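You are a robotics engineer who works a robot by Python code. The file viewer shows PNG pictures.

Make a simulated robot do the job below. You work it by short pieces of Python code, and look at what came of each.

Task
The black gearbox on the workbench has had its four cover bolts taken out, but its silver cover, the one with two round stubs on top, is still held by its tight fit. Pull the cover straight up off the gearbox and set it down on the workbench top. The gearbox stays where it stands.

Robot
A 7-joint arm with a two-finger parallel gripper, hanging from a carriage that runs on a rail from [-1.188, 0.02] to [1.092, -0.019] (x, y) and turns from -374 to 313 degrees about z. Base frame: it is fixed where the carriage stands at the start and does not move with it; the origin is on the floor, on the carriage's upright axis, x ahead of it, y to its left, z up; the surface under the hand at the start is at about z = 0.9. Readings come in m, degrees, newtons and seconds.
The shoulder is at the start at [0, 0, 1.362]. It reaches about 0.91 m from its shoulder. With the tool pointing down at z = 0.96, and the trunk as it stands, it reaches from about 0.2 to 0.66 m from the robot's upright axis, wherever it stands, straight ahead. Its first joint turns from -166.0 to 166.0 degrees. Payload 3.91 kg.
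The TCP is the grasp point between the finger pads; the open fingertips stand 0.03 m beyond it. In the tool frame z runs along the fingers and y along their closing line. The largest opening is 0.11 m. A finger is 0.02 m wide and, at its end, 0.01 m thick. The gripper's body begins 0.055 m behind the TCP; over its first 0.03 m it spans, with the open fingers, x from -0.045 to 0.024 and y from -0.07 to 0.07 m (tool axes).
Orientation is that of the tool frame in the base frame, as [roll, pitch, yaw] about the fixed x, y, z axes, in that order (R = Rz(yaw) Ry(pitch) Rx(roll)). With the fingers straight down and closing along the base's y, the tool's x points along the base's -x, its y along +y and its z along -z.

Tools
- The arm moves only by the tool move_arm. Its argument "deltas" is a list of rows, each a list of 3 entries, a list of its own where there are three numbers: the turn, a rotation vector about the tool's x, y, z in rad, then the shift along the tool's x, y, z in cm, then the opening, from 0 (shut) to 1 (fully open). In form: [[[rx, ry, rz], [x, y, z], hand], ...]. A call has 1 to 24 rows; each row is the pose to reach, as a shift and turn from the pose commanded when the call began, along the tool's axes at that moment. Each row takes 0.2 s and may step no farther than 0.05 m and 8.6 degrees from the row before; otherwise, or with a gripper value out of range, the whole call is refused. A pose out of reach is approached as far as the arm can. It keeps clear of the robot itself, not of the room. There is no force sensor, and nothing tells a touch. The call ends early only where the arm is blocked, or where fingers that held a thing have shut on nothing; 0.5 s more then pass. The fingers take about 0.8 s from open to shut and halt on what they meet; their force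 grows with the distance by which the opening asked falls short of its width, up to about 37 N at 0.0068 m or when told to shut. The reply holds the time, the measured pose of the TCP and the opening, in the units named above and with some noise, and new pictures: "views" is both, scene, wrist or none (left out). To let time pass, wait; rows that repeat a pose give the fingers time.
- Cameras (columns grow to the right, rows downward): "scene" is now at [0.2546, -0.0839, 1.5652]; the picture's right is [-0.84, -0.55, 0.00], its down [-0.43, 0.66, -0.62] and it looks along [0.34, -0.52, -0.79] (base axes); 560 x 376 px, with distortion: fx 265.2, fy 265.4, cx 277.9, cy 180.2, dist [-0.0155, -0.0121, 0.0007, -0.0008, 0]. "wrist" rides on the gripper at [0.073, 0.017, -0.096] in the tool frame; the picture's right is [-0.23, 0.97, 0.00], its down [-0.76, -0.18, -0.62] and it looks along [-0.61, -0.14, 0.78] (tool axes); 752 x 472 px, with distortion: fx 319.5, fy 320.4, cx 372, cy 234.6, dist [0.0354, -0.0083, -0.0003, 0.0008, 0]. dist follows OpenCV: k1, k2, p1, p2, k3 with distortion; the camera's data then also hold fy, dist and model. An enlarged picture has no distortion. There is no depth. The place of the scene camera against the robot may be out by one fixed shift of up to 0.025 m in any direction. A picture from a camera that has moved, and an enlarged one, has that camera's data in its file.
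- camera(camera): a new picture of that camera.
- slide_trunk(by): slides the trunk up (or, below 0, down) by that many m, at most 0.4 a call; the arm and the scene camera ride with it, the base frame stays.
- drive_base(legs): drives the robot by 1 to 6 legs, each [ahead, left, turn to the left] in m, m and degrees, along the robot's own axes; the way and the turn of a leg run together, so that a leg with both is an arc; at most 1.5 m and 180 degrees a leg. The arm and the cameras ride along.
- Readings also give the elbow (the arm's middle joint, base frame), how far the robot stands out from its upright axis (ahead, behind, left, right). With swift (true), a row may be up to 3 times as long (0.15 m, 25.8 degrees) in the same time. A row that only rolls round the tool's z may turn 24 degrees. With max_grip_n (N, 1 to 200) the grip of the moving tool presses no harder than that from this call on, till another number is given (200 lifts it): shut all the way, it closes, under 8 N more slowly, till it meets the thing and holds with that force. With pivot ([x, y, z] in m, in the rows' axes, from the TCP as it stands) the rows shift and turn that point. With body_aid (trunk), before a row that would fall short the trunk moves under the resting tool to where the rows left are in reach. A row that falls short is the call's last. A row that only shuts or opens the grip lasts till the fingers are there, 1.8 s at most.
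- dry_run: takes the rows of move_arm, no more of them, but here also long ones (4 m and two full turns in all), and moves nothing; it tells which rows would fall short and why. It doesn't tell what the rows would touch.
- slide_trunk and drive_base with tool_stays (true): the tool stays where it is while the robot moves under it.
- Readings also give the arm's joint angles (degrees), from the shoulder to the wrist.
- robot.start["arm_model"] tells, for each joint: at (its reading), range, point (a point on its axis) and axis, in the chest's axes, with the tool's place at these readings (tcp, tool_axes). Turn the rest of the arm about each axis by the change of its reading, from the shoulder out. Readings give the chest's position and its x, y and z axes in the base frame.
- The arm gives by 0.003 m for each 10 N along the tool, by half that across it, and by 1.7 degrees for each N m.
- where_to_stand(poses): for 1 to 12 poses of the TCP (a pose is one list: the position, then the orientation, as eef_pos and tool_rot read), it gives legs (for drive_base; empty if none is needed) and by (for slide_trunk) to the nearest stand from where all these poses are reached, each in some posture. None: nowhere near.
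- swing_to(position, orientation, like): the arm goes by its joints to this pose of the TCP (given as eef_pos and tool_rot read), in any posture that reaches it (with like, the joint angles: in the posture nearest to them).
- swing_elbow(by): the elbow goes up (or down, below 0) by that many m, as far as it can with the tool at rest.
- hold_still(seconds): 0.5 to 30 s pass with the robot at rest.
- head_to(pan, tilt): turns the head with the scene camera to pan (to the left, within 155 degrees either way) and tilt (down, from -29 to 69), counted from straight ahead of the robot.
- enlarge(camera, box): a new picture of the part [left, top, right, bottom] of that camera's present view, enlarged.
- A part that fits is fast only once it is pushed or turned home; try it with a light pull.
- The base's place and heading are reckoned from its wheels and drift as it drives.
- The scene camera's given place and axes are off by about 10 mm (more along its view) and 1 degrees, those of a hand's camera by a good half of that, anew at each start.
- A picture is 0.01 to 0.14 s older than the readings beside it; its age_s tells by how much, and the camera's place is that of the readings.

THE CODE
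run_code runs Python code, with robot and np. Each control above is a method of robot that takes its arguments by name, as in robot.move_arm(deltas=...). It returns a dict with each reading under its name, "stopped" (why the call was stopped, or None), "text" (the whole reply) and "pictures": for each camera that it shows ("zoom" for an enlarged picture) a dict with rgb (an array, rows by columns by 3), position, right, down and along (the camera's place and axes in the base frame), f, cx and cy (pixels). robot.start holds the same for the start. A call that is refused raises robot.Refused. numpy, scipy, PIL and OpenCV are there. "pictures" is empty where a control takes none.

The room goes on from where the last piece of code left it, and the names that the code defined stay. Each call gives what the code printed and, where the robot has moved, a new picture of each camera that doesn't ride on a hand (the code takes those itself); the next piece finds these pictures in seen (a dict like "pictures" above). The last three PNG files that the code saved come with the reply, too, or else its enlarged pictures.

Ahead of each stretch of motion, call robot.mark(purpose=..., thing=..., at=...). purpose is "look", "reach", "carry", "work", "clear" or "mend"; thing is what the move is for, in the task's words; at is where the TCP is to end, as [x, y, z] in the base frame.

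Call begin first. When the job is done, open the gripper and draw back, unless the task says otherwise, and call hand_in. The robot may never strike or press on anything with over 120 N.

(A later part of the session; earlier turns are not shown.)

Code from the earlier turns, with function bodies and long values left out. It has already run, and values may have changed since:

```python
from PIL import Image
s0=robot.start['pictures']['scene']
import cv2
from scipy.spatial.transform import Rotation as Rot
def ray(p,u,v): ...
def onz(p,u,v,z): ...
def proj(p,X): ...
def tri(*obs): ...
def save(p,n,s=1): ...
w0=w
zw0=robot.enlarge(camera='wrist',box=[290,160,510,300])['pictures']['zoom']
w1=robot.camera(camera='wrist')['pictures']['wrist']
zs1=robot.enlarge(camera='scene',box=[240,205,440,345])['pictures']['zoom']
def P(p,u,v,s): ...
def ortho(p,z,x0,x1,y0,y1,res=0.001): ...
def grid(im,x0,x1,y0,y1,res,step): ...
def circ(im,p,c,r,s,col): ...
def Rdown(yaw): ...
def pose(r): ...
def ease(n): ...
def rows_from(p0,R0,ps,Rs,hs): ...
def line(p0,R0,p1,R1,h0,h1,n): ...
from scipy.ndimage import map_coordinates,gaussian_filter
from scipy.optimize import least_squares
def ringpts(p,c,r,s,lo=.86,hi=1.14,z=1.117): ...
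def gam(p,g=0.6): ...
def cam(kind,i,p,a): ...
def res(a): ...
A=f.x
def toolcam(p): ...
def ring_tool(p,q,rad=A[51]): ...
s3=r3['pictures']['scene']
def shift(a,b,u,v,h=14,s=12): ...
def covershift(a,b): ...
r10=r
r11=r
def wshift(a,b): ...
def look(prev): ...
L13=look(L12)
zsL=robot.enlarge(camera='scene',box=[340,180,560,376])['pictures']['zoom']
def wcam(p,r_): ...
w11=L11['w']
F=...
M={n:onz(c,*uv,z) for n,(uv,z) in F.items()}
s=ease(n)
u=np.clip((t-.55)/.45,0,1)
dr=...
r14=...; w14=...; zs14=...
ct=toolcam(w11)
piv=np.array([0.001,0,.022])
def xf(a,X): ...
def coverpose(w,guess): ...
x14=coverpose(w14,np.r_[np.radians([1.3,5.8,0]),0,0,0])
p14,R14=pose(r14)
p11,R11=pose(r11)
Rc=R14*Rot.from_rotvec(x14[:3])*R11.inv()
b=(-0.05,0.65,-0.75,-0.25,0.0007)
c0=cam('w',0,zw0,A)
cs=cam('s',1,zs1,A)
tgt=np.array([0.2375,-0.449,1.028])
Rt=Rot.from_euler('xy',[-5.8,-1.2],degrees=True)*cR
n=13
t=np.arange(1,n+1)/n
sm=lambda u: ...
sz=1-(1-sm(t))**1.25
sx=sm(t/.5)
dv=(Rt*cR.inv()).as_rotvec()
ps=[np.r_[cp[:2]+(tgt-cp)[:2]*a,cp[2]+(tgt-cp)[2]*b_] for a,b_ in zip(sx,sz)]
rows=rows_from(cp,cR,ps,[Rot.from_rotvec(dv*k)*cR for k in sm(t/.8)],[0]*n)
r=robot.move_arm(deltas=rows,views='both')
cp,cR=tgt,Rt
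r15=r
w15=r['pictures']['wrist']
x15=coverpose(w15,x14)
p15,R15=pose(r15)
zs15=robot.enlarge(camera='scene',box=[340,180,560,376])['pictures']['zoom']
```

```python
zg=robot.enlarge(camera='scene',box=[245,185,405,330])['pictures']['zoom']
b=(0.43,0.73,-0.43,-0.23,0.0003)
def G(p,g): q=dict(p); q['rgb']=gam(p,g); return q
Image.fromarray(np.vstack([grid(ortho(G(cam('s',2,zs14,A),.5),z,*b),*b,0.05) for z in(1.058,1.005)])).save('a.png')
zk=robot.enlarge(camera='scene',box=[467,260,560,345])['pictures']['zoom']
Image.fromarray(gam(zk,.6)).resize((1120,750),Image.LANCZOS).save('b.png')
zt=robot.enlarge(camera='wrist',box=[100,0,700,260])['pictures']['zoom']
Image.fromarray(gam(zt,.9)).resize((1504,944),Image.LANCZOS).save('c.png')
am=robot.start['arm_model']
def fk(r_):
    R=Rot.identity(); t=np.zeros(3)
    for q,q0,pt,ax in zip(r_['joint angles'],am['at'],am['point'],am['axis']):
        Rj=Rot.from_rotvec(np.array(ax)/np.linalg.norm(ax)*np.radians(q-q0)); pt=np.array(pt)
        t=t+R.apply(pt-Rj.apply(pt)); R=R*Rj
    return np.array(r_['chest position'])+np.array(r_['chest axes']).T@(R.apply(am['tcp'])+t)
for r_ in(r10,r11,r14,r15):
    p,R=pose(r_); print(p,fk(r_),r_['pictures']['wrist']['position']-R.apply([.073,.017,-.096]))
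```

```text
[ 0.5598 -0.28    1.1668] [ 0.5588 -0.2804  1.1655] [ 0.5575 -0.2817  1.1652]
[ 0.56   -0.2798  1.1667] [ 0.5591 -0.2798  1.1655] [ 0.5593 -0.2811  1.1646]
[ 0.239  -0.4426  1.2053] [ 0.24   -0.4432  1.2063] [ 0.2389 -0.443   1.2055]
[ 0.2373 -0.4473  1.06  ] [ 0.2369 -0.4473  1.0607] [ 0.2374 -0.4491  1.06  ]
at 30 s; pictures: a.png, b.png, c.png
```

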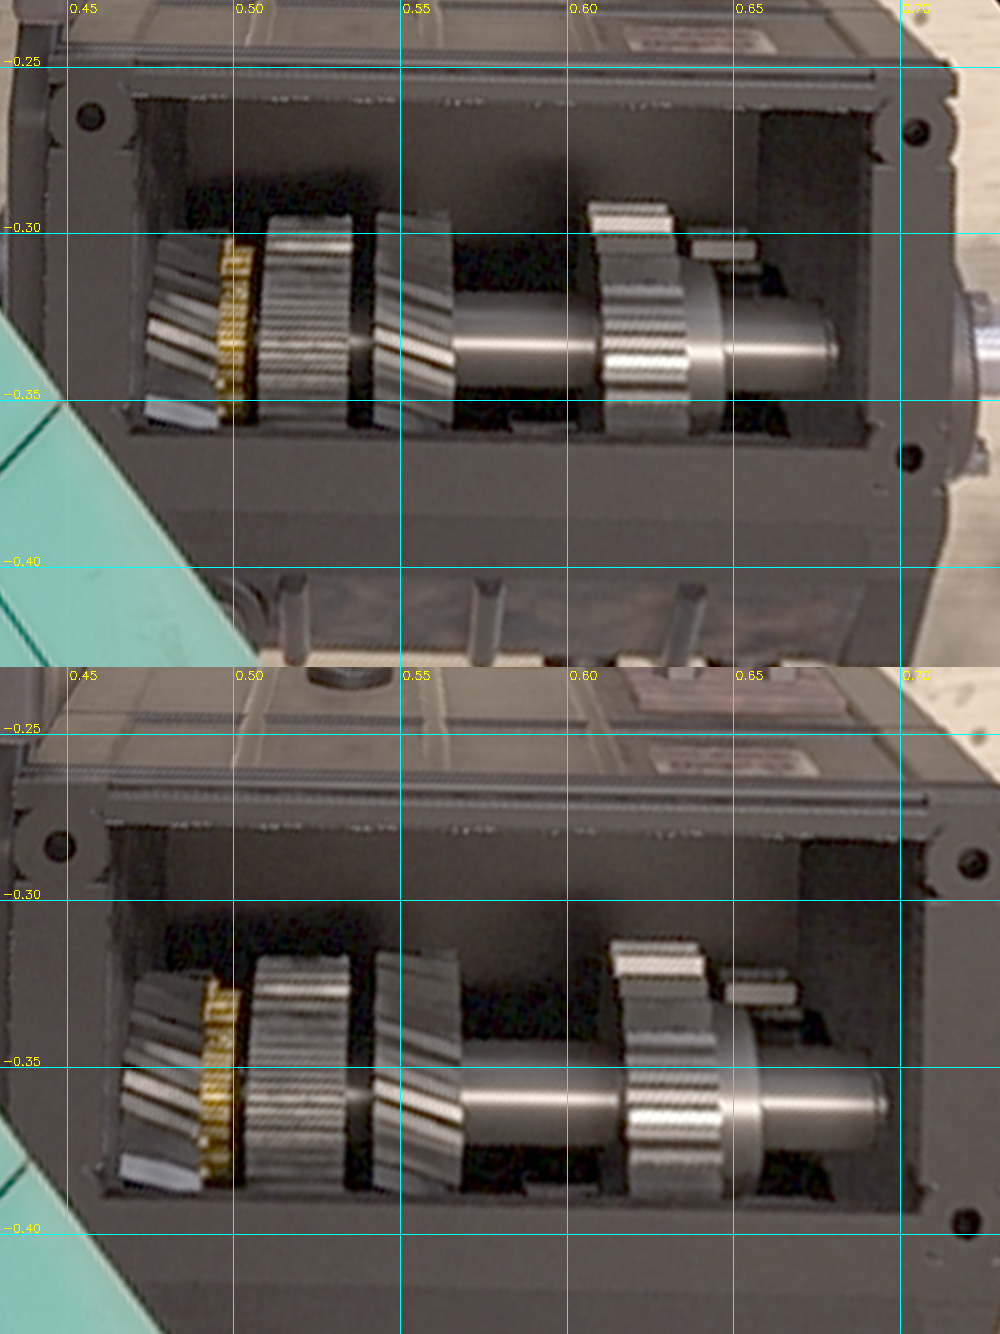

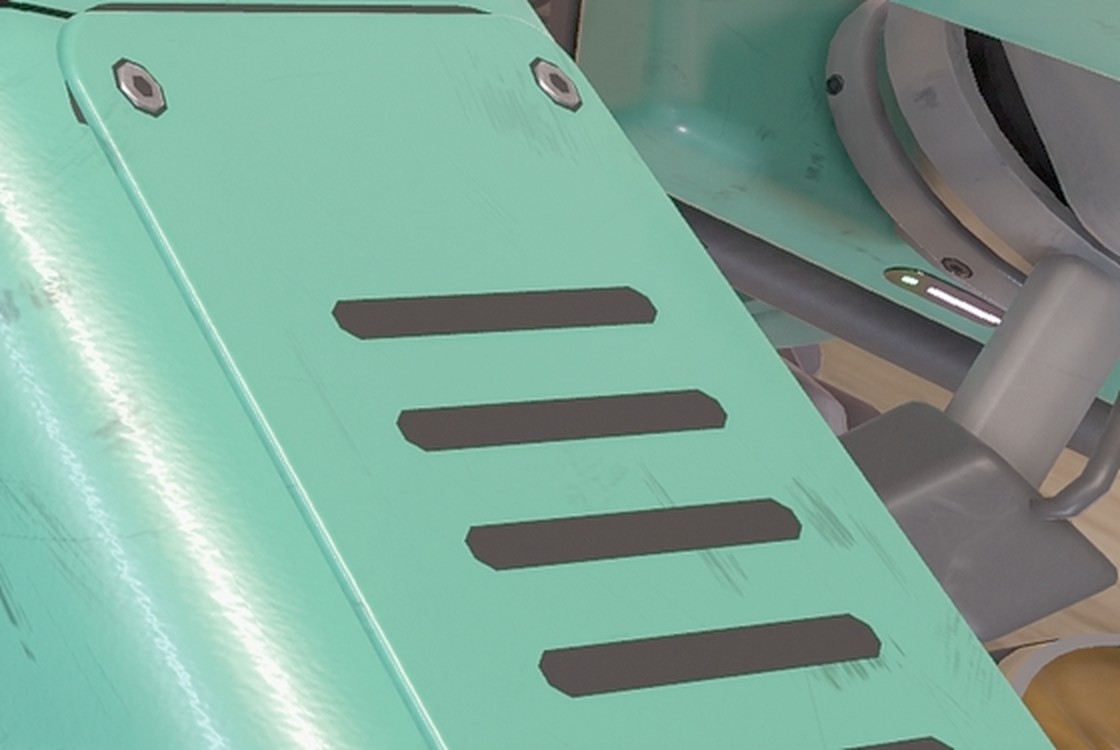

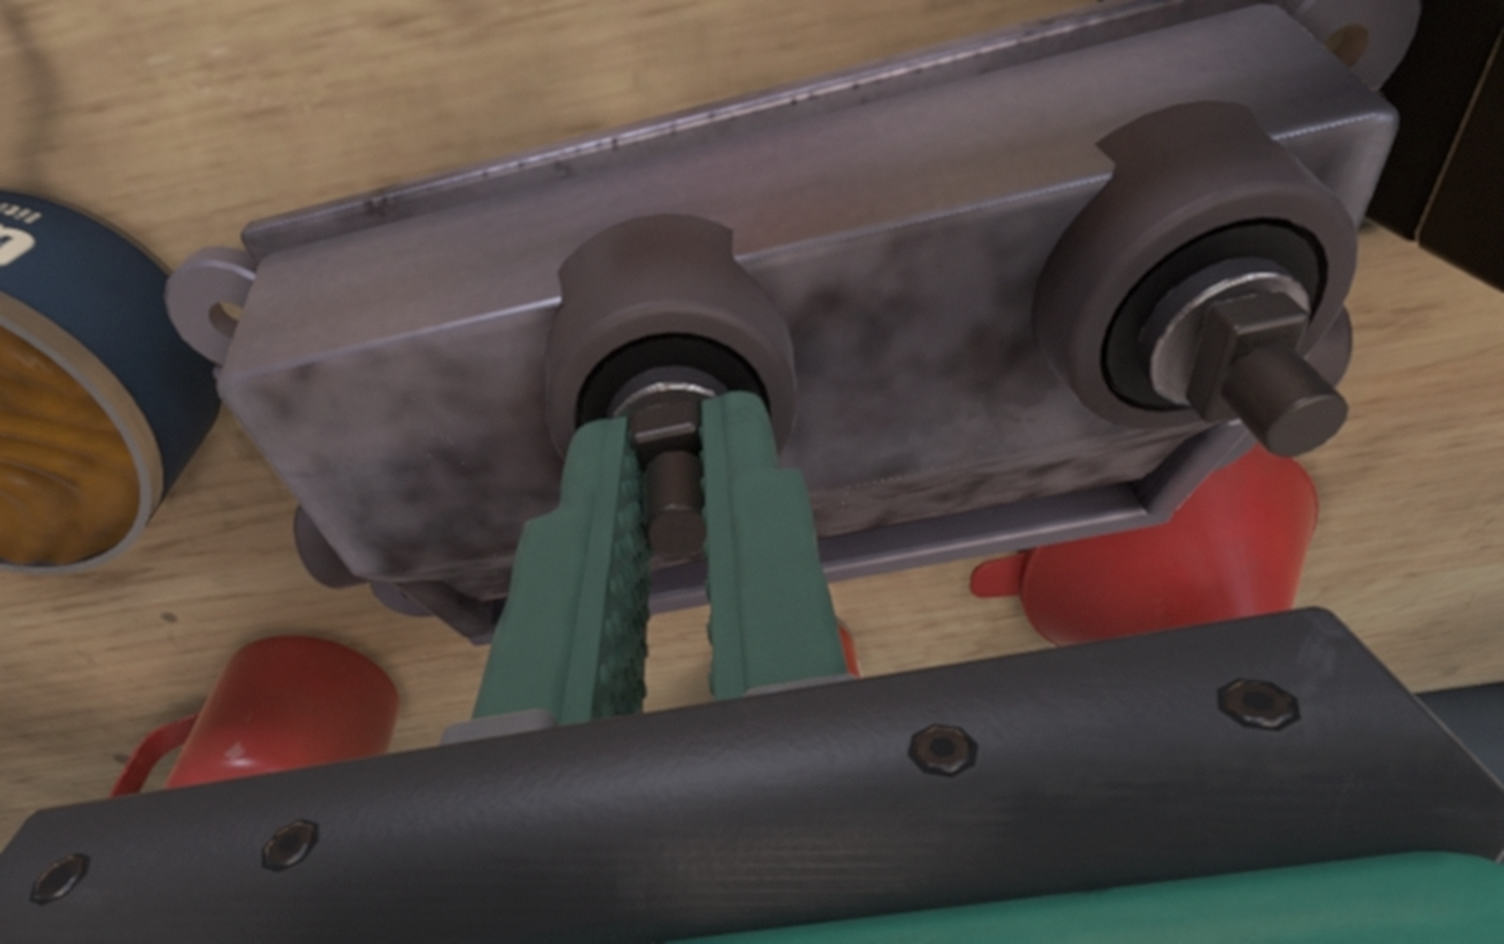

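```python
BOX=[[0,0,300,188],[0,170,300,358],[226,0,526,188],[226,120,526,308],[452,0,752,188],[452,120,752,308]]
def snap(): return [toolcam(robot.enlarge(camera='wrist',box=b)['pictures']['zoom']) for b in BOX]
S15=snap()
def placed(c,P_,R_):
    q=dict(c); q['position']=P_+R_.apply(c['position'])
    for k in('right','down','along'): q[k]=R_.apply(c[k])
    return q
def mosaic(S,P_,R_,z,b):
    out=None
    for c in S:
        q=placed(c,P_,R_); im=ortho(q,z,*b); q['rgb']=np.full_like(c['rgb'],255); m=ortho(q,z,*b).min(2)>254
        m=cv2.erode(m.astype('u1'),np.ones((5,5)))>0
        if out is None: out=np.zeros_like(im)
        out[m]=im[m]
    return out
BB=(-0.15,0.65,-0.78,-0.33,0.0006)
Image.fromarray(grid(mosaic(S15,p15,R15,.897,BB),*BB,0.05)).save('a.png')
zk=robot.enlarge(camera='wrist',box=[470,0,596,79])['pictures']['zoom']
Image.fromarray(gam(zk,.7)).save('b.png')
Image.fromarray(np.vstack([np.hstack([S15[i]['rgb'] for i in(0,4)]),np.hstack([S15[i]['rgb'] for i in(2,3)])])).save('c.png')
```

```text
at 30 s; pictures: a.png, b.png, c.png
```

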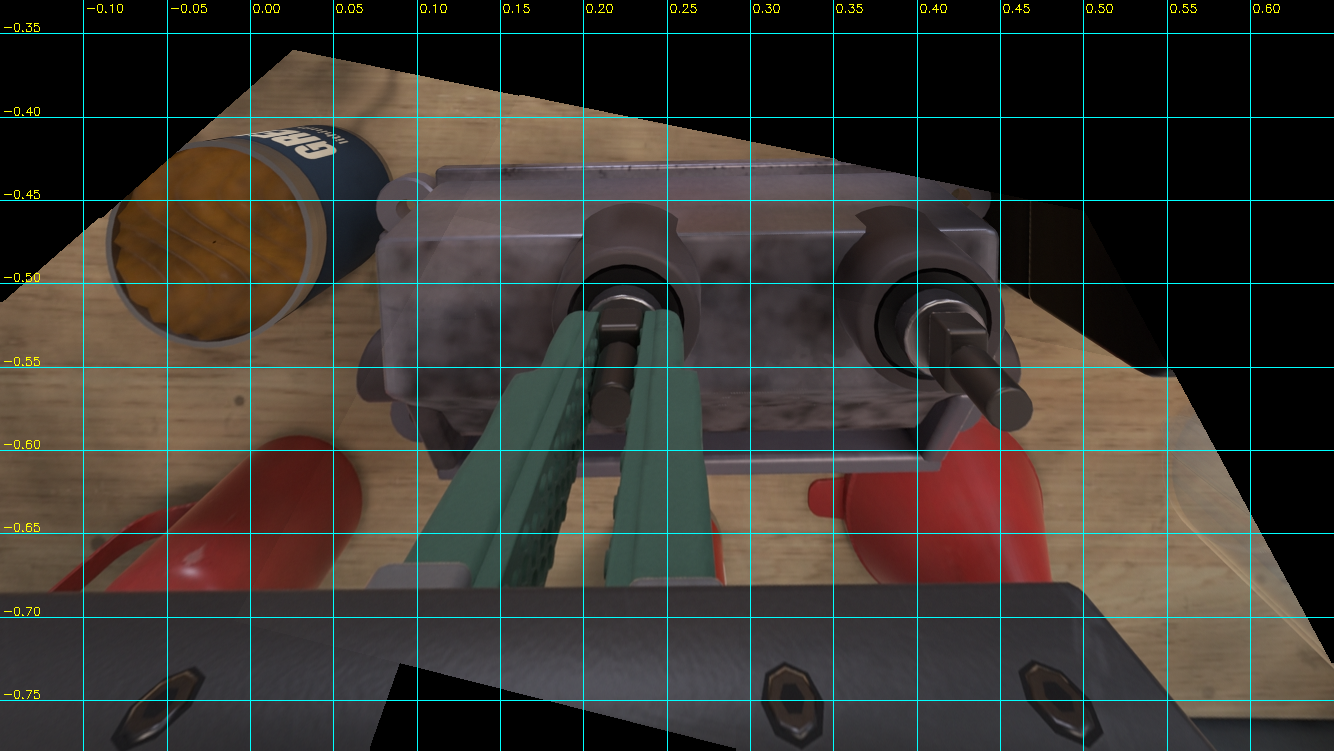

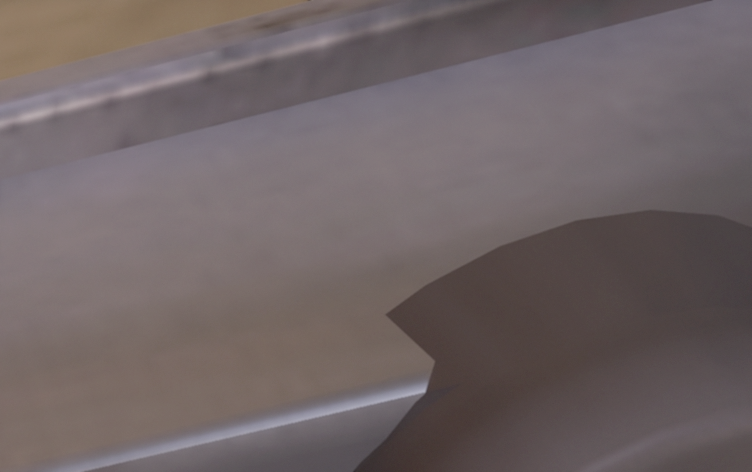

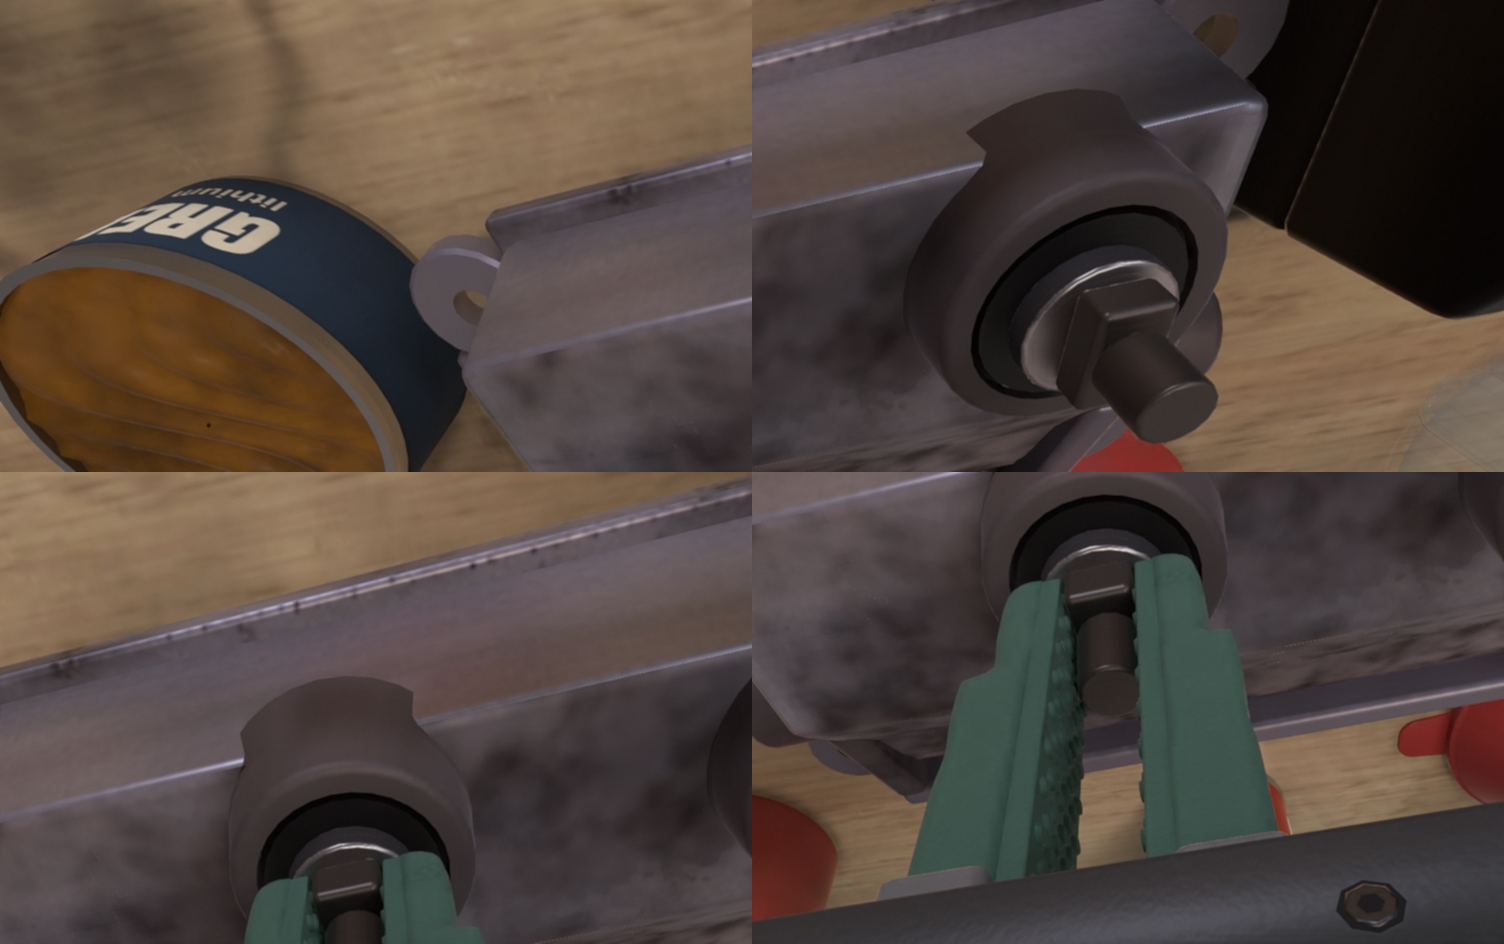

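```python
cp,cR=p15.copy(),R15
Gp=cp+cR.apply(piv)
Rt=Rot.from_euler('x',4,degrees=True)*cR
tgt=Gp+[0,-0.010,-0.005]-Rt.apply(piv)
robot.mark(purpose='carry',thing='silver cover',at=tgt.tolist())
r=robot.move_arm(deltas=line(cp,cR,tgt,Rt,0,0,4),views='both'); cp,cR=tgt,Rt
print(r['text'],cp); r16=r
w16=r['pictures']['wrist']; S16=snap()
x16=coverpose(w16,x15)
p16,R16=pose(r16); print('cover rot in base',(R16*Rot.from_rotvec(x16[:3])*R11.inv()).as_euler('xyz',degrees=True))
print(p16,fk(r16),w16['position']-R16.apply([.073,.017,-.096]))
Image.fromarray(np.vstack([gam(w15,.85),gam(w16,.85)])).save('a.png')
```

```text
time: 31.1
eef_pos: [0.2361, -0.4603, 1.0627]
tool_rot: [178.8, 1.4, 91.2]
opening: 0.0119
joint angles: [44.5, 91.7, 105.3, 110.2, -84.4, -75.6, -66.5]
elbow: [0.5154, -0.2794, 1.3579]
joints allow a turn about the tool's z of: [230.0, -120.0]
trunk travel left (down, up): [-0.28, 0.3]
robot x, y, heading: [0.287, -0.0032, 0.0]
stands out: [0.327, 0.111, 0.1, 0.503]
chest position: [0.2872, -0.0056, 1.3572]
chest axes: [[1.0, 0.0028, 0.0], [-0.0028, 1.0, 0.0002], [0.0, -0.0002, 1.0]]
head pan, tilt: [-57.0, 51.9] [ 0.2373 -0.4588  1.055 ]
['pinA', 'pinB', 'notchL', 'notchR', 'h2', 'notchB'] [-0.   0.1  0.  -0.9 -0.4  0.7  0.3  0.1  0.1 -1.3  0.   0.2 -0.1  0.
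 -0. ]
rot [ 0.65   10.2273 -0.0169] shift mm [-0.1204  0.0803 -0.0574]
cover rot in base [ 8.9041 -0.983   2.7395]
[ 0.2361 -0.4603  1.0627] [ 0.2362 -0.4603  1.0617] [ 0.2368 -0.46    1.0612]
at 31 s; pictures: scene, a.png
```

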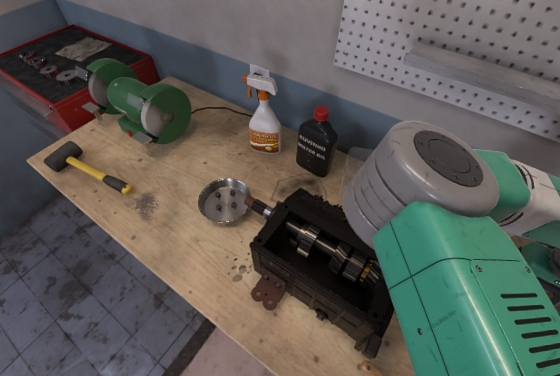

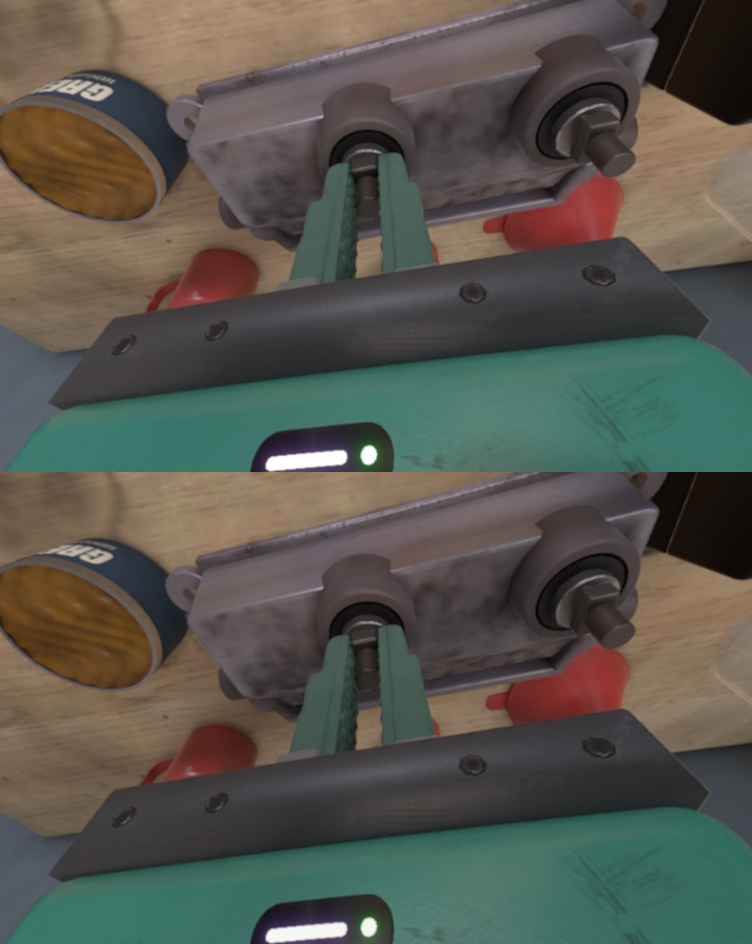

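```python
def hp(im):
    g=cv2.cvtColor(im,cv2.COLOR_RGB2GRAY).astype('f4'); return (gaussian_filter(g,.8)-gaussian_filter(g,8))/(gaussian_filter(g,8)+20)
def subpix(m):
    _,mx,_,(i,j)=cv2.minMaxLoc(m)
    if not(0<i<m.shape[1]-1 and 0<j<m.shape[0]-1): return None,0
    n=m[j-1:j+2,i-1:i+2].astype(float)
    g=np.array([n[1,2]-n[1,0],n[2,1]-n[0,1]])/2; xy=(n[2,2]+n[0,0]-n[0,2]-n[2,0])/4
    H=np.array([[n[1,2]+n[1,0]-2*n[1,1],xy],[xy,n[2,1]+n[0,1]-2*n[1,1]]])
    return np.array([i,j])-np.clip(np.linalg.solve(H,g),-1,1),mx
PATCH=[(.075,-.393),(.055,-.387),(.105,-.405),(.135,-.405),(.165,-.41),(-.007,-.57),(.03,-.555),(-.04,-.58),(-.08,-.56),(-.06,-.61),(-.11,-.6),(-.12,-.53),(.31,-.655),(.335,-.668),(.5,-.575),(.52,-.61),(.51,-.655),(.075,-.64),(.54,-.70),(.56,-.72)]
def track(S0,P0,R0,S1,P1,R1,patch=PATCH):
    a=hp(mosaic(S0,P0,R0,.897,BB)); C0=toolcam(w11)['position']
    for it in range(3):
        b_=hp(mosaic(S1,P1,R1,.897,BB)); X=[];Y=[]
        for x,y in patch:
            u=int(round((x-BB[0])/BB[4]));v=int(round((BB[3]-y)/BB[4]));h=17;s=8
            d,m=subpix(cv2.matchTemplate(b_[v-h-s:v+h+s,u-h-s:u+h+s],a[v-h:v+h,u-h:u+h],cv2.TM_CCOEFF_NORMED))
            if m>.75: X.append([x,y,.897]);Y.append([x+(d[0]-s)*BB[4],y-(d[1]-s)*BB[4],.897])
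        X=np.array(X);D=R1.inv().apply(np.array(Y)-P1)-C0
        def rs(k):
            R=Rot.from_rotvec(k[:3])*R1; o=P1+k[3:]+R.apply(C0); d=R.apply(D)
            return ((o+d*((.897-o[2])/d[:,2:]))-X)[:,:2].ravel()*1000
        f=least_squares(rs,np.zeros(6),loss='soft_l1',f_scale=.1,x_scale=[.003]*3+[.001]*3)
        R1=Rot.from_rotvec(f.x[:3])*R1;P1=P1+f.x[3:]
    print(len(X),'rms mm',np.std(f.fun)); return P1,R1
q16,Q16=track(S15,p15,R15,S16,p16,R16)
dR=Q16*R15.inv(); print(q16,np.degrees(dR.as_rotvec()))
G15=p15+R15.apply(piv);G16=q16+Q16.apply(piv); print(G15,G16,G16-G15)
for i,(u,v) in[(3,(358,222)),(3,(350,125)),(2,(243,285)),(2,(413,235)),(2,(65,192)),(2,(295,135)),(0,(490,215)),(0,(468,372)),(4,(425,405)),(4,(225,140)),(4,(508,105))]:
    print(i,u,v,*shift(S15[i],S16[i],u,v,h=16,s=8))
```

```text
18 rms mm 0.05630249237487882
[ 0.2366 -0.4599  1.0622] [ 3.8683 -0.2873 -0.1233]
[ 0.2377 -0.4484  1.038 ] [ 0.237  -0.4595  1.0402] [-0.0006 -0.0111  0.0022]
3 358 222 [-0.17  0.33] 0.8
3 350 125 [-1.67  0.17] 1.0
2 243 285 [-0.83 -1.67] 0.99
2 413 235 [-1.  -2.5] 0.92
2 65 192 [-2.17 -2.67] 0.99
2 295 135 [-1.5  -3.67] 0.98
0 490 215 [-2.33 -2.33] 0.99
0 468 372 [-1.33 -1.67] 1.0
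4 425 405 [-0.5  -0.83] 0.98
4 225 140 [ 0.   -3.17] 1.0
4 508 105 [ 1. -4.] 1.0
at 31 s; pictures: none, as the robot has not moved
```

```python
Fy=np.array([0.237,-0.482,0.897])
def rollrows(q,Q,F_,ang,n,pre0,pre1,off):
    ps=[];Rs=[]
    for k in ease(n):
        R=Rot.from_euler('x',ang*k,degrees=True)
        ps.append(F_+R.apply(q-F_)+off+[0,0,-(pre0+(pre1-pre0)*k)]); Rs.append(R*cR)
    return rows_from(cp,cR,ps,Rs,[0]*n),ps[-1],Rs[-1]
off=np.r_[(cp-q16)[:2],0]
rows,tgt,Rt=rollrows(q16,Q16,Fy,-8.7,5,q16[2]-cp[2],0.004,off)
robot.mark(purpose='carry',thing='silver cover',at=tgt.tolist())
r=robot.move_arm(deltas=rows,views='both'); cp,cR=tgt,Rt
print(r['text'],cp); r17=r
w17=r['pictures']['wrist']; S17=snap()
x17=coverpose(w17,x16)
p17,R17=pose(r17)
q17,Q17=track(S15,p15,R15,S17,p17,R17)
print('cover rot in base',(Q17*Rot.from_rotvec(x17[:3])*R11.inv()).as_euler('xyz',degrees=True))
G17=q17+Q17.apply(piv); print(G17,G17-G16,np.degrees((Q17*Q16.inv()).as_rotvec()))
CF=[(3,(358,222)),(3,(350,125)),(2,(243,285)),(2,(413,235)),(2,(65,192)),(2,(295,135)),(0,(490,215)),(0,(468,372)),(4,(425,405)),(4,(225,140)),(4,(508,105))]
def ingrip(Sa,Sb):
    for i,(u,v) in CF: print(*shift(Sa[i],Sb[i],u,v,h=16,s=20),end='; ')
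    print()
ingrip(S15,S17)
Image.fromarray(np.vstack([gam(w16,.85),gam(w17,.85)])).save('a.png')
```

```text
time: 32.6
eef_pos: [0.2376, -0.4354, 1.0578]
tool_rot: [179.2, 10.8, 91.4]
opening: 0.0119
joint angles: [40.5, 93.0, 108.2, 121.6, -71.5, -71.1, -77.5]
elbow: [0.5338, -0.2631, 1.366]
joints allow a turn about the tool's z of: [250.0, -120.0]
trunk travel left (down, up): [-0.28, 0.3]
robot x, y, heading: [0.287, -0.0032, 0.0]
stands out: [0.328, 0.109, 0.1, 0.464]
chest position: [0.2874, -0.0058, 1.3569]
chest axes: [[1.0, 0.0028, 0.0002], [-0.0028, 1.0, 0.0], [-0.0002, 0.0, 1.0]]
head pan, tilt: [-57.0, 51.9] [ 0.2373 -0.4341  1.053 ]
['pinA', 'pinB', 'notchL', 'notchR', 'h2', 'notchB'] [-0.1  0.1  0.1 -0.8 -0.4  0.4  0.3  0.3  0.1 -1.9 -0.1  0.2 -0.2 -0.
  0.1]
rot [ 0.7821 12.0468  0.0315] shift mm [-0.4493 -0.0708  0.2499]
19 rms mm 0.07532933785826355
cover rot in base [ 0.9604 -0.2912  3.0423]
[ 0.2382 -0.4383  1.0357] [ 0.0012  0.0211 -0.0046] [-9.6467  0.1884  0.1799]
[2.33 1.67] 0.72; [1.33 0.  ] 1.0; [-2.5  -3.33] 1.0; [-1.83 -4.5 ] 0.98; [-7.5 -8. ] 0.81; [-4.33 -9.17] 0.95; [-10.    -7.83] 0.9; [-5.67 -3.33] 0.98; [-3.5   0.67] 0.98; [-0.67 -5.83] 0.98; [-1.   -5.17] 1.0;
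at 33 s; pictures: scene, a.png
```

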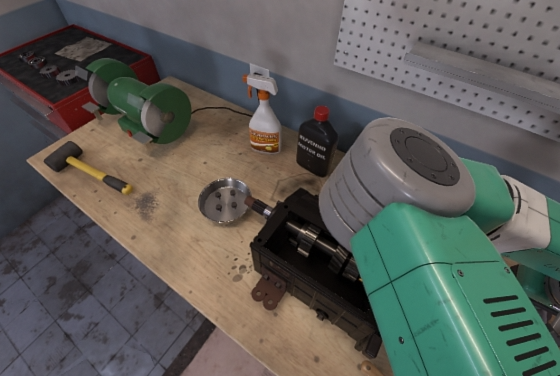

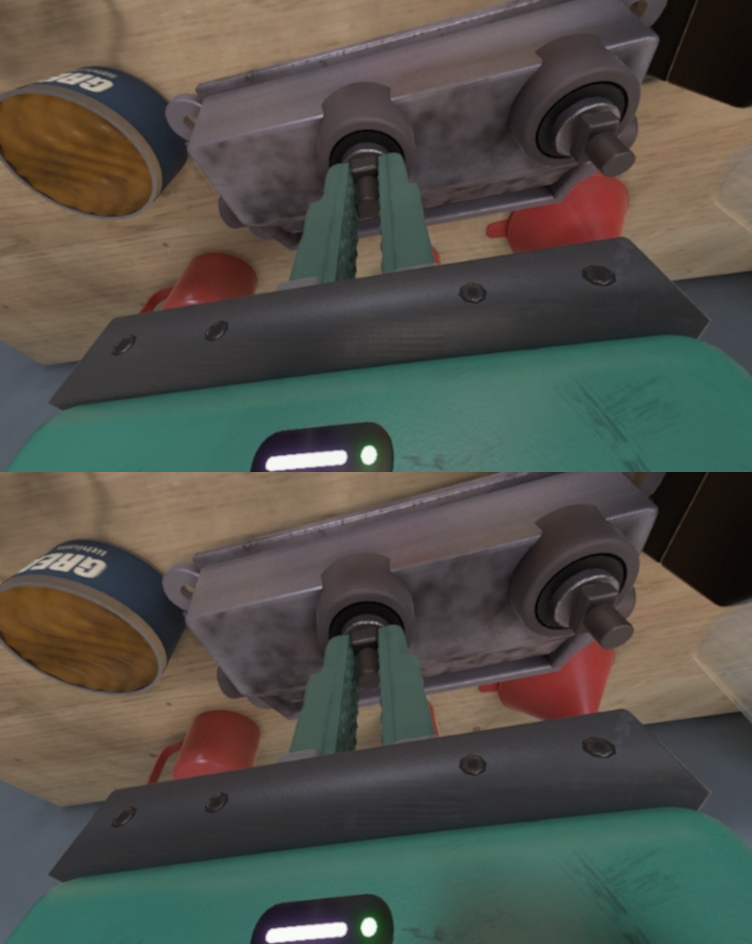

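```python
Fy=np.array([0.237,-0.4805,0.897])
off=np.r_[(cp-q17)[:2],0]
rows,tgt,Rt=rollrows(q17,Q17,Fy,-4.0,3,q17[2]-cp[2],0.003,off)
robot.mark(purpose='carry',thing='silver cover',at=tgt.tolist())
r=robot.move_arm(deltas=rows,views='both'); cp,cR=tgt,Rt
print(r['text'],cp); r18=r
w18=r['pictures']['wrist']; S18=snap()
x18=coverpose(w18,x17)
p18,R18=pose(r18)
q18,Q18=track(S15,p15,R15,S18,p18,R18)
print('cover rot in base',(Q18*Rot.from_rotvec(x18[:3])*R11.inv()).as_euler('xyz',degrees=True))
G18=q18+Q18.apply(piv); print(G18,G18-G17,np.degrees((Q18*Q17.inv()).as_rotvec()))
ingrip(S17,S18)
Image.fromarray(np.vstack([gam(w17,.85),gam(w18,.85)])).save('a.png')
```

```text
time: 33.4
eef_pos: [0.238, -0.4243, 1.055]
tool_rot: [179.4, 15.1, 91.8]
opening: 0.0119
joint angles: [39.1, 92.5, 109.5, 126.0, -64.7, -70.8, -82.7]
elbow: [0.5438, -0.2564, 1.3611]
joints allow a turn about the tool's z of: [160.0, -120.0]
trunk travel left (down, up): [-0.28, 0.3]
robot x, y, heading: [0.287, -0.0032, 0.0]
stands out: [0.33, 0.109, 0.1, 0.448]
chest position: [0.2875, -0.0057, 1.3569]
chest axes: [[1.0, 0.0028, 0.0003], [-0.0028, 1.0, 0.0001], [-0.0003, -0.0001, 1.0]]
head pan, tilt: [-57.0, 51.8] [ 0.2373 -0.423   1.0509]
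['pinB', 'notchL', 'notchR', 'h2', 'notchB'] [ 0.1 -0.7 -0.5  0.6  0.1  0.3  0.1 -1.9  0.   0.2 -0.4 -0.   0.2]
rot [ 0.6523 12.5249 -0.6913] shift mm [-0.7277 -0.0636  0.367 ]
19 rms mm 0.08027249975800468
cover rot in base [-2.2766 -0.0365  3.9842]
[ 0.2381 -0.4291  1.0332] [-0.0001  0.0092 -0.0025] [-3.7212  0.0822  0.1975]
[-0.17  0.5 ] 0.6; [0.5  0.17] 1.0; [-0.83  1.17] 1.0; [-1.33 -0.5 ] 0.94; [-0.67  2.5 ] 0.94; [-1.67  0.33] 0.93; [0.67 3.33] 0.9; [0.83 2.17] 0.98; [ 2.   -4.67] 0.98; [-1.   -4.33] 0.99; [ 0.67 -6.  ] 0.98;
at 33 s; pictures: scene, a.png
```

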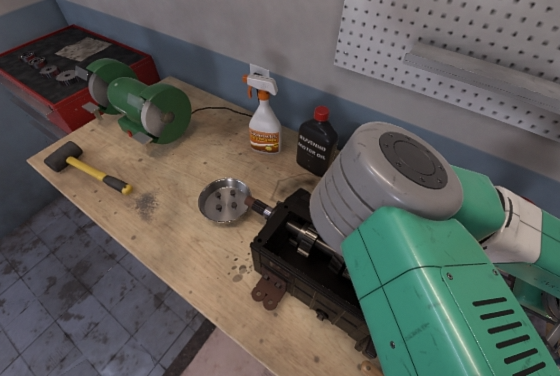

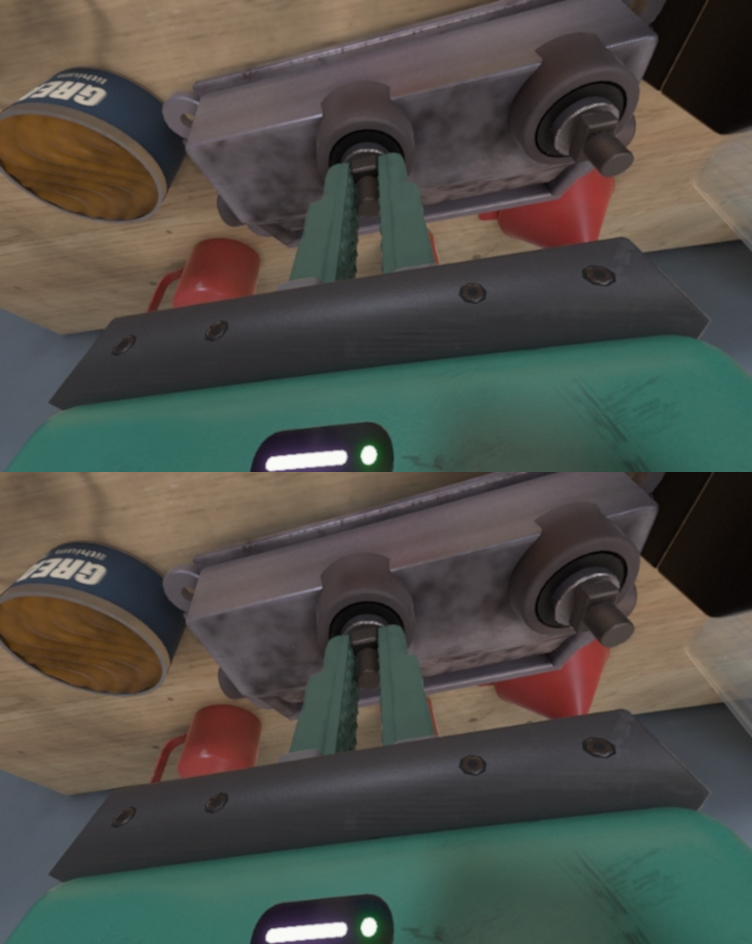

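```python
s18=r18['pictures']['scene']
a=Image.fromarray(s0['rgb']).crop((240,0,400,100)).resize((960,600),Image.LANCZOS)
b_=Image.fromarray(s3['rgb']).crop((390,20,550,120)).resize((960,600),Image.LANCZOS)
Image.fromarray(np.vstack([a,b_])).save('a.png')
print('can top',tri(P(cam('s',2,zsL,A),885,103,2),(cam('w',0,w0,A),87,176)))
print('shaft tip',tri(P(cam('s',2,zsL,A),823,623,2),(cam('w',0,w0,A),354,75)))
print('funnel tip',tri(P(cam('s',2,zsL,A),565,56,2),P(cam('w',1,w1,A),74,40,1.5)))
```

```text
can top (array([ 0.2498, -0.6537,  1.066 ]), [0.0031448875431092436, 0.0031448875431092514])
shaft tip (array([ 0.2268, -0.3506,  1.008 ]), [0.0004948006912250982, 0.0004948006912251256])
funnel tip (array([ 0.4113, -0.6315,  1.0128]), [0.00041510720319091397, 0.00041510720319075384])
at 33 s; pictures: a.png
```

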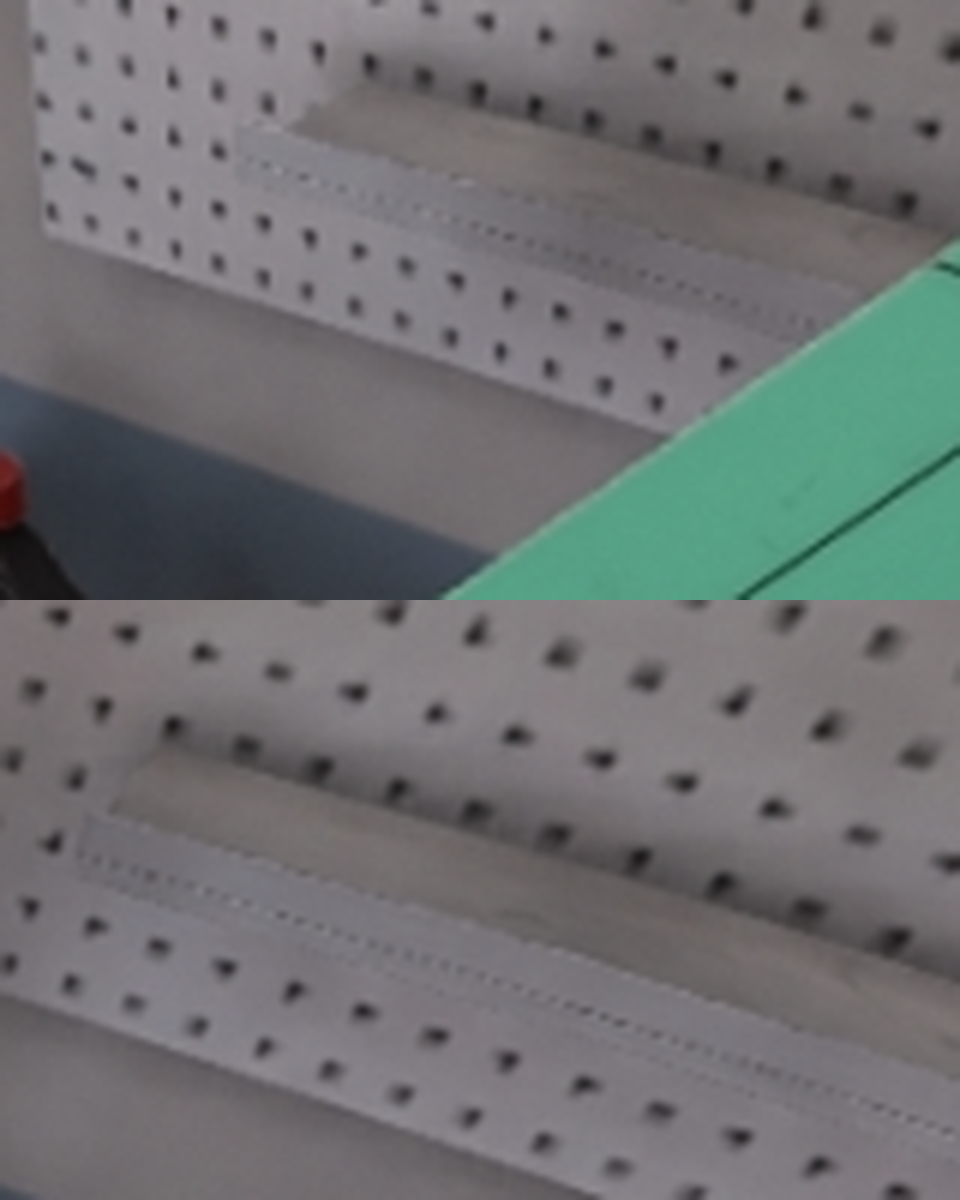

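```python
c0=cam('s',0,s0,A);c3=cam('s',2,s3,A)
for n,a,b_ in[('lip top',(236,122),(85,812)),('lip bottom',(237,178),(80,868)),('back',(360,82),(160,748))]:
    print(n,tri((c0,240+a[0]/6-.5,a[1]/6-.5),(c3,390+b_[0]/6-.5,20+(b_[1]-600)/6-.5)))
# cover's section about the grip point G (y, z), from the seated measurements
foot=np.array([-0.0445,-0.1378]); far=np.array([-0.104,-0.086]); near=np.array([0.031,-0.086])
def rot2(v,d): a=np.radians(d); return np.array([v[0]*np.cos(a)-v[1]*np.sin(a),v[0]*np.sin(a)+v[1]*np.cos(a)])
for th in(-2.3,5,10,20,30,35,41): print(th,rot2(foot,th),rot2(far,th),rot2(near,th))
```

```text
lip top (array([ 0.6143, -0.6423,  1.3153]), [8.631761215469538e-06, 8.631761215439993e-06])
lip bottom (array([ 0.6089, -0.6352,  1.2999]), [0.00128610037858524, 0.0012861003785849705])
back (array([ 0.6087, -0.7285,  1.3053]), [0.00016052798192187716, 0.0001605279819217408])
-2.3 [-0.05   -0.1359] [-0.1074 -0.0818] [ 0.0275 -0.0872]
5 [-0.0323 -0.1412] [-0.0961 -0.0947] [ 0.0384 -0.083 ]
10 [-0.0199 -0.1434] [-0.0875 -0.1028] [ 0.0455 -0.0793]
20 [ 0.0053 -0.1447] [-0.0683 -0.1164] [ 0.0585 -0.0702]
30 [ 0.0304 -0.1416] [-0.0471 -0.1265] [ 0.0698 -0.059 ]
35 [ 0.0426 -0.1384] [-0.0359 -0.1301] [ 0.0747 -0.0527]
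41 [ 0.0568 -0.1332] [-0.0221 -0.1331] [ 0.0798 -0.0446]
at 33 s; pictures: none, as the robot has not moved
```

```python
Gc=cp+cR.apply(piv); offy=Gc[1]-G18[1]; print(Gc,G18)
n=16; ps=[];Rs=[]
for k in ease(n):
    th=-2.3+(41.3+2.3)*k
    s_=np.clip((th-6)/(30-6),0,1)
    yF=-0.4795+(-0.444+0.4795)*sm((th-8)/(28-8))
    pre=0.004*(1-sm((th+2.3)/7))+0.003*sm((th-29)/7)
    f_=rot2(foot,th)
    Gk=np.array([Gc[0],yF-f_[0]+offy,0.897-f_[1]+0.006*np.sin(np.pi*s_)-pre])
    d=th+2.3; hand=d if d<26 else 26+4.5*(1-np.exp(-(d-26)/4.5))
    R=Rot.from_euler('z',-1.0*sm(s_),degrees=True)*Rot.from_euler('x',hand,degrees=True)*cR
    ps.append(Gk-R.apply(piv));Rs.append(R); print(round(th,1),Gk,round(hand-15,1))
print('wrist',ps[-1]+Rs[-1].apply([0,0,-.205]))
rows=rows_from(cp,cR,ps,Rs,[0]*n)
dr=robot.dry_run(deltas=rows)['text'];print(dr)
if dr.startswith('every row'):
    robot.mark(purpose='carry',thing='silver cover',at=ps[-1].tolist())
    r=robot.move_arm(deltas=rows,views='both'); cp,cR=ps[-1],Rs[-1]
    print(r['text'],cp); r19=r
    w19=r['pictures']['wrist']; S19=snap(); p19,R19=pose(r19)
    Image.fromarray(gam(w19,.85)).resize((1504,944),Image.LANCZOS).save('a.png')
```

```text
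[ 0.2377 -0.4274  1.0293] [ 0.2381 -0.4291  1.0332]
-1.8 [ 0.2377 -0.429   1.0294] -14.5
-0.4 [ 0.2377 -0.4323  1.0312] -13.1
1.7 [ 0.2377 -0.4375  1.0345] -11.0
4.5 [ 0.2377 -0.4443  1.0379] -8.2
7.8 [ 0.2377 -0.4524  1.041 ] -4.9
11.5 [ 0.2377 -0.4588  1.0449] -1.2
15.4 [ 0.2377 -0.4605  1.0473] 2.7
19.5 [ 0.2377 -0.4601  1.0476] 6.8
23.6 [ 0.2377 -0.4611  1.0456] 10.9
27.5 [ 0.2377 -0.4665  1.0417] 13.6
31.2 [ 0.2377 -0.4756  1.0372] 14.6
34.5 [ 0.2377 -0.4836  1.0331] 15.1
37.3 [ 0.2377 -0.4903  1.0306] 15.3
39.4 [ 0.2377 -0.4954  1.0287] 15.4
40.8 [ 0.2377 -0.4987  1.0274] 15.4
41.3 [ 0.2377 -0.4998  1.0269] 15.4
wrist [ 0.2325 -0.5645  1.2444]
every row is in reach
time: 37.3
eef_pos: [0.2386, -0.5094, 1.0561]
tool_rot: [178.4, -16.5, 90.7]
opening: 0.0119
joint angles: [55.6, 88.5, 104.3, 83.0, -101.6, -87.8, -47.5]
elbow: [0.4589, -0.3141, 1.3384]
joints allow a turn about the tool's z of: [220.0, -130.0]
trunk travel left (down, up): [-0.28, 0.3]
robot x, y, heading: [0.287, -0.0032, 0.0]
stands out: [0.328, 0.111, 0.098, 0.625]
chest position: [0.2862, -0.0058, 1.3563]
chest axes: [[1.0, 0.0028, 0.0002], [-0.0028, 1.0, -0.0003], [-0.0002, 0.0003, 1.0]]
head pan, tilt: [-57.0, 51.9] [ 0.2372 -0.507   1.0477]
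at 37 s; pictures: scene, a.png
```

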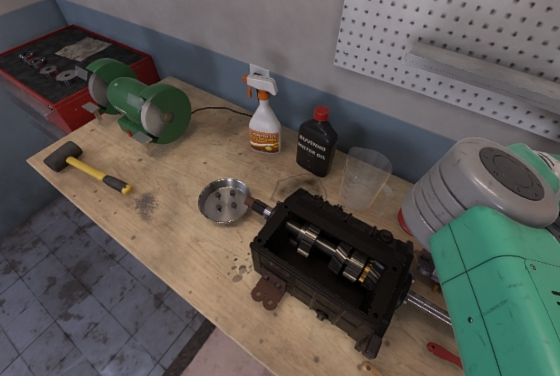

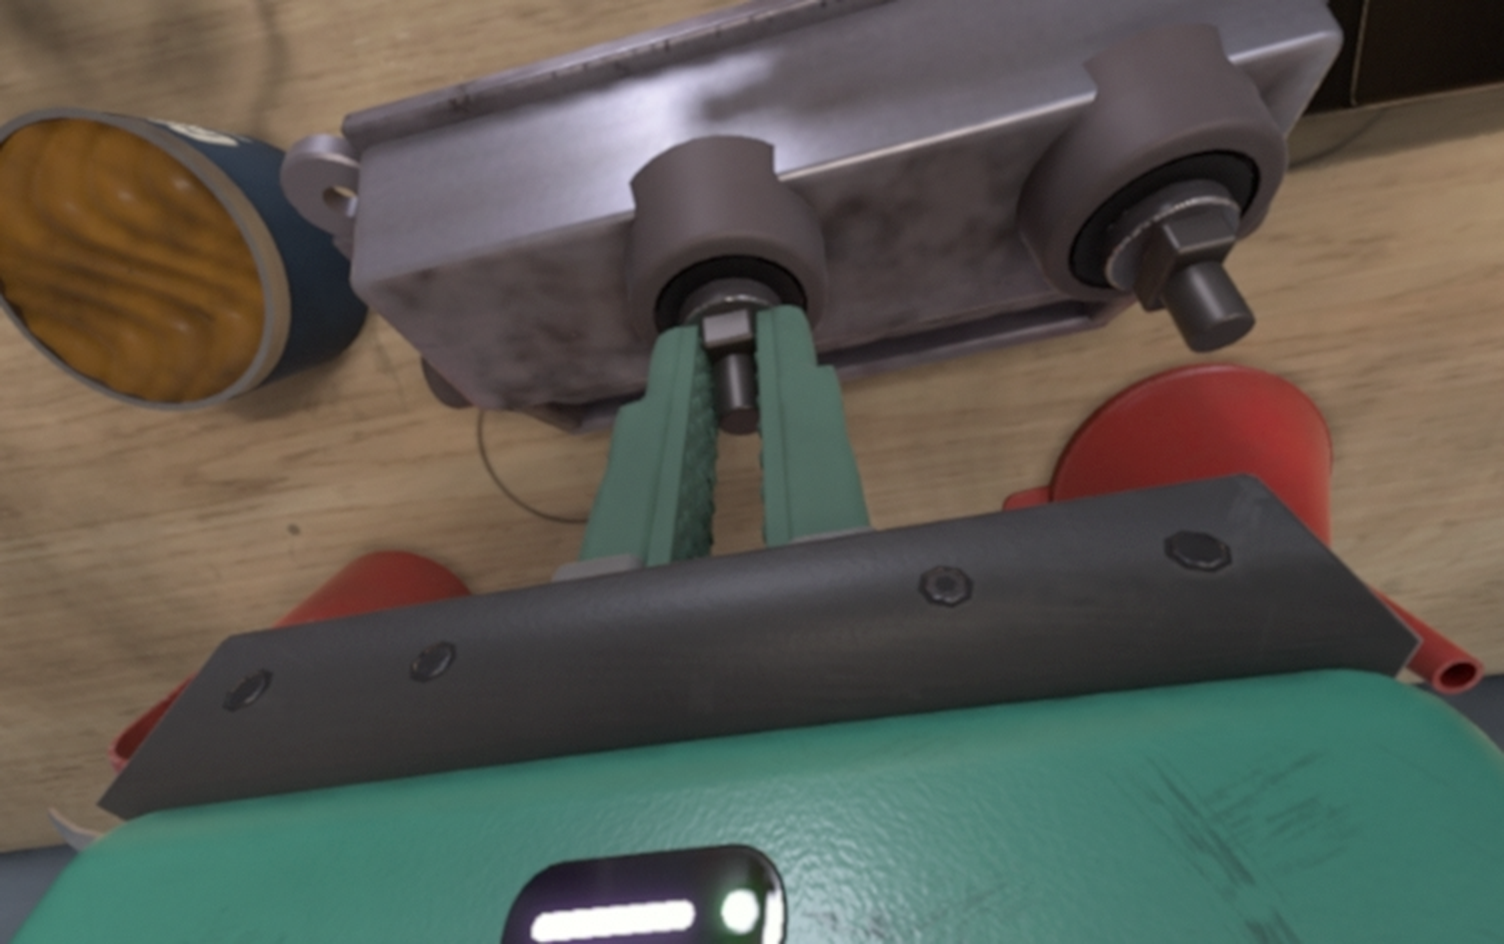

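```python
obs={'pinB':(1222,330),'notchL':(634,210),'notchR':(778,177),'h2':(338,198),'notchB':(1093,92),'spot':(457,105)}
f=least_squares(lambda a:np.r_[np.concatenate([proj(ct,xf(a,M[n]))-(np.array(obs[n])/2-.25) for n in obs]),a[3:]/.002],np.r_[np.radians([.7,23,0]),0,0,0],loss='soft_l1',x_scale=[.01]*3+[.001]*3)
x19=f.x; print(np.round(f.fun,1),np.degrees(x19[:3]),x19[3:])
q19,Q19=track(S15,p15,R15,S19,p19,R19)
e=(Q19*Rot.from_rotvec(x19[:3])*R11.inv()).as_euler('xyz',degrees=True); print('cover rot',e)
G19=q19+Q19.apply(piv+x19[3:]); print(G19,'foot',G19[1:]+rot2(foot,e[0]),'rim',G19[1:]+rot2(far,e[0]))
za=robot.enlarge(camera='wrist',box=[190,150,330,240])['pictures']['zoom']
zb=robot.enlarge(camera='wrist',box=[420,100,660,250])['pictures']['zoom']
zs19=robot.enlarge(camera='scene',box=[375,225,475,320])['pictures']['zoom']
Image.fromarray(np.vstack([gam(za,.75),gam(zb,.75)])).save('a.png')
Image.fromarray(gam(zs19,.6)).resize((1120,750),Image.LANCZOS).save('b.png')
Image.fromarray(grid(mosaic(S19,q19,Q19,.897,BB),*BB,0.05)).save('c.png')
```

```text
[ 4.  -2.1 -0.2  5.6 -1.2  1.5 -0.3 -0.8 -0.7  0.5  1.1 -1.9 -1.4  0.1
  1.6] [-0.6555 26.5221 -2.6933] [-0.0027  0.0001  0.0031]
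12 rms mm 0.21312070803956068
cover rot [42.7816 -4.6226  3.3128]
[ 0.2398 -0.5051  1.0321] foot [-0.4442  0.9008] rim [-0.523   0.8984]
at 37 s; pictures: a.png, b.png, c.png
```

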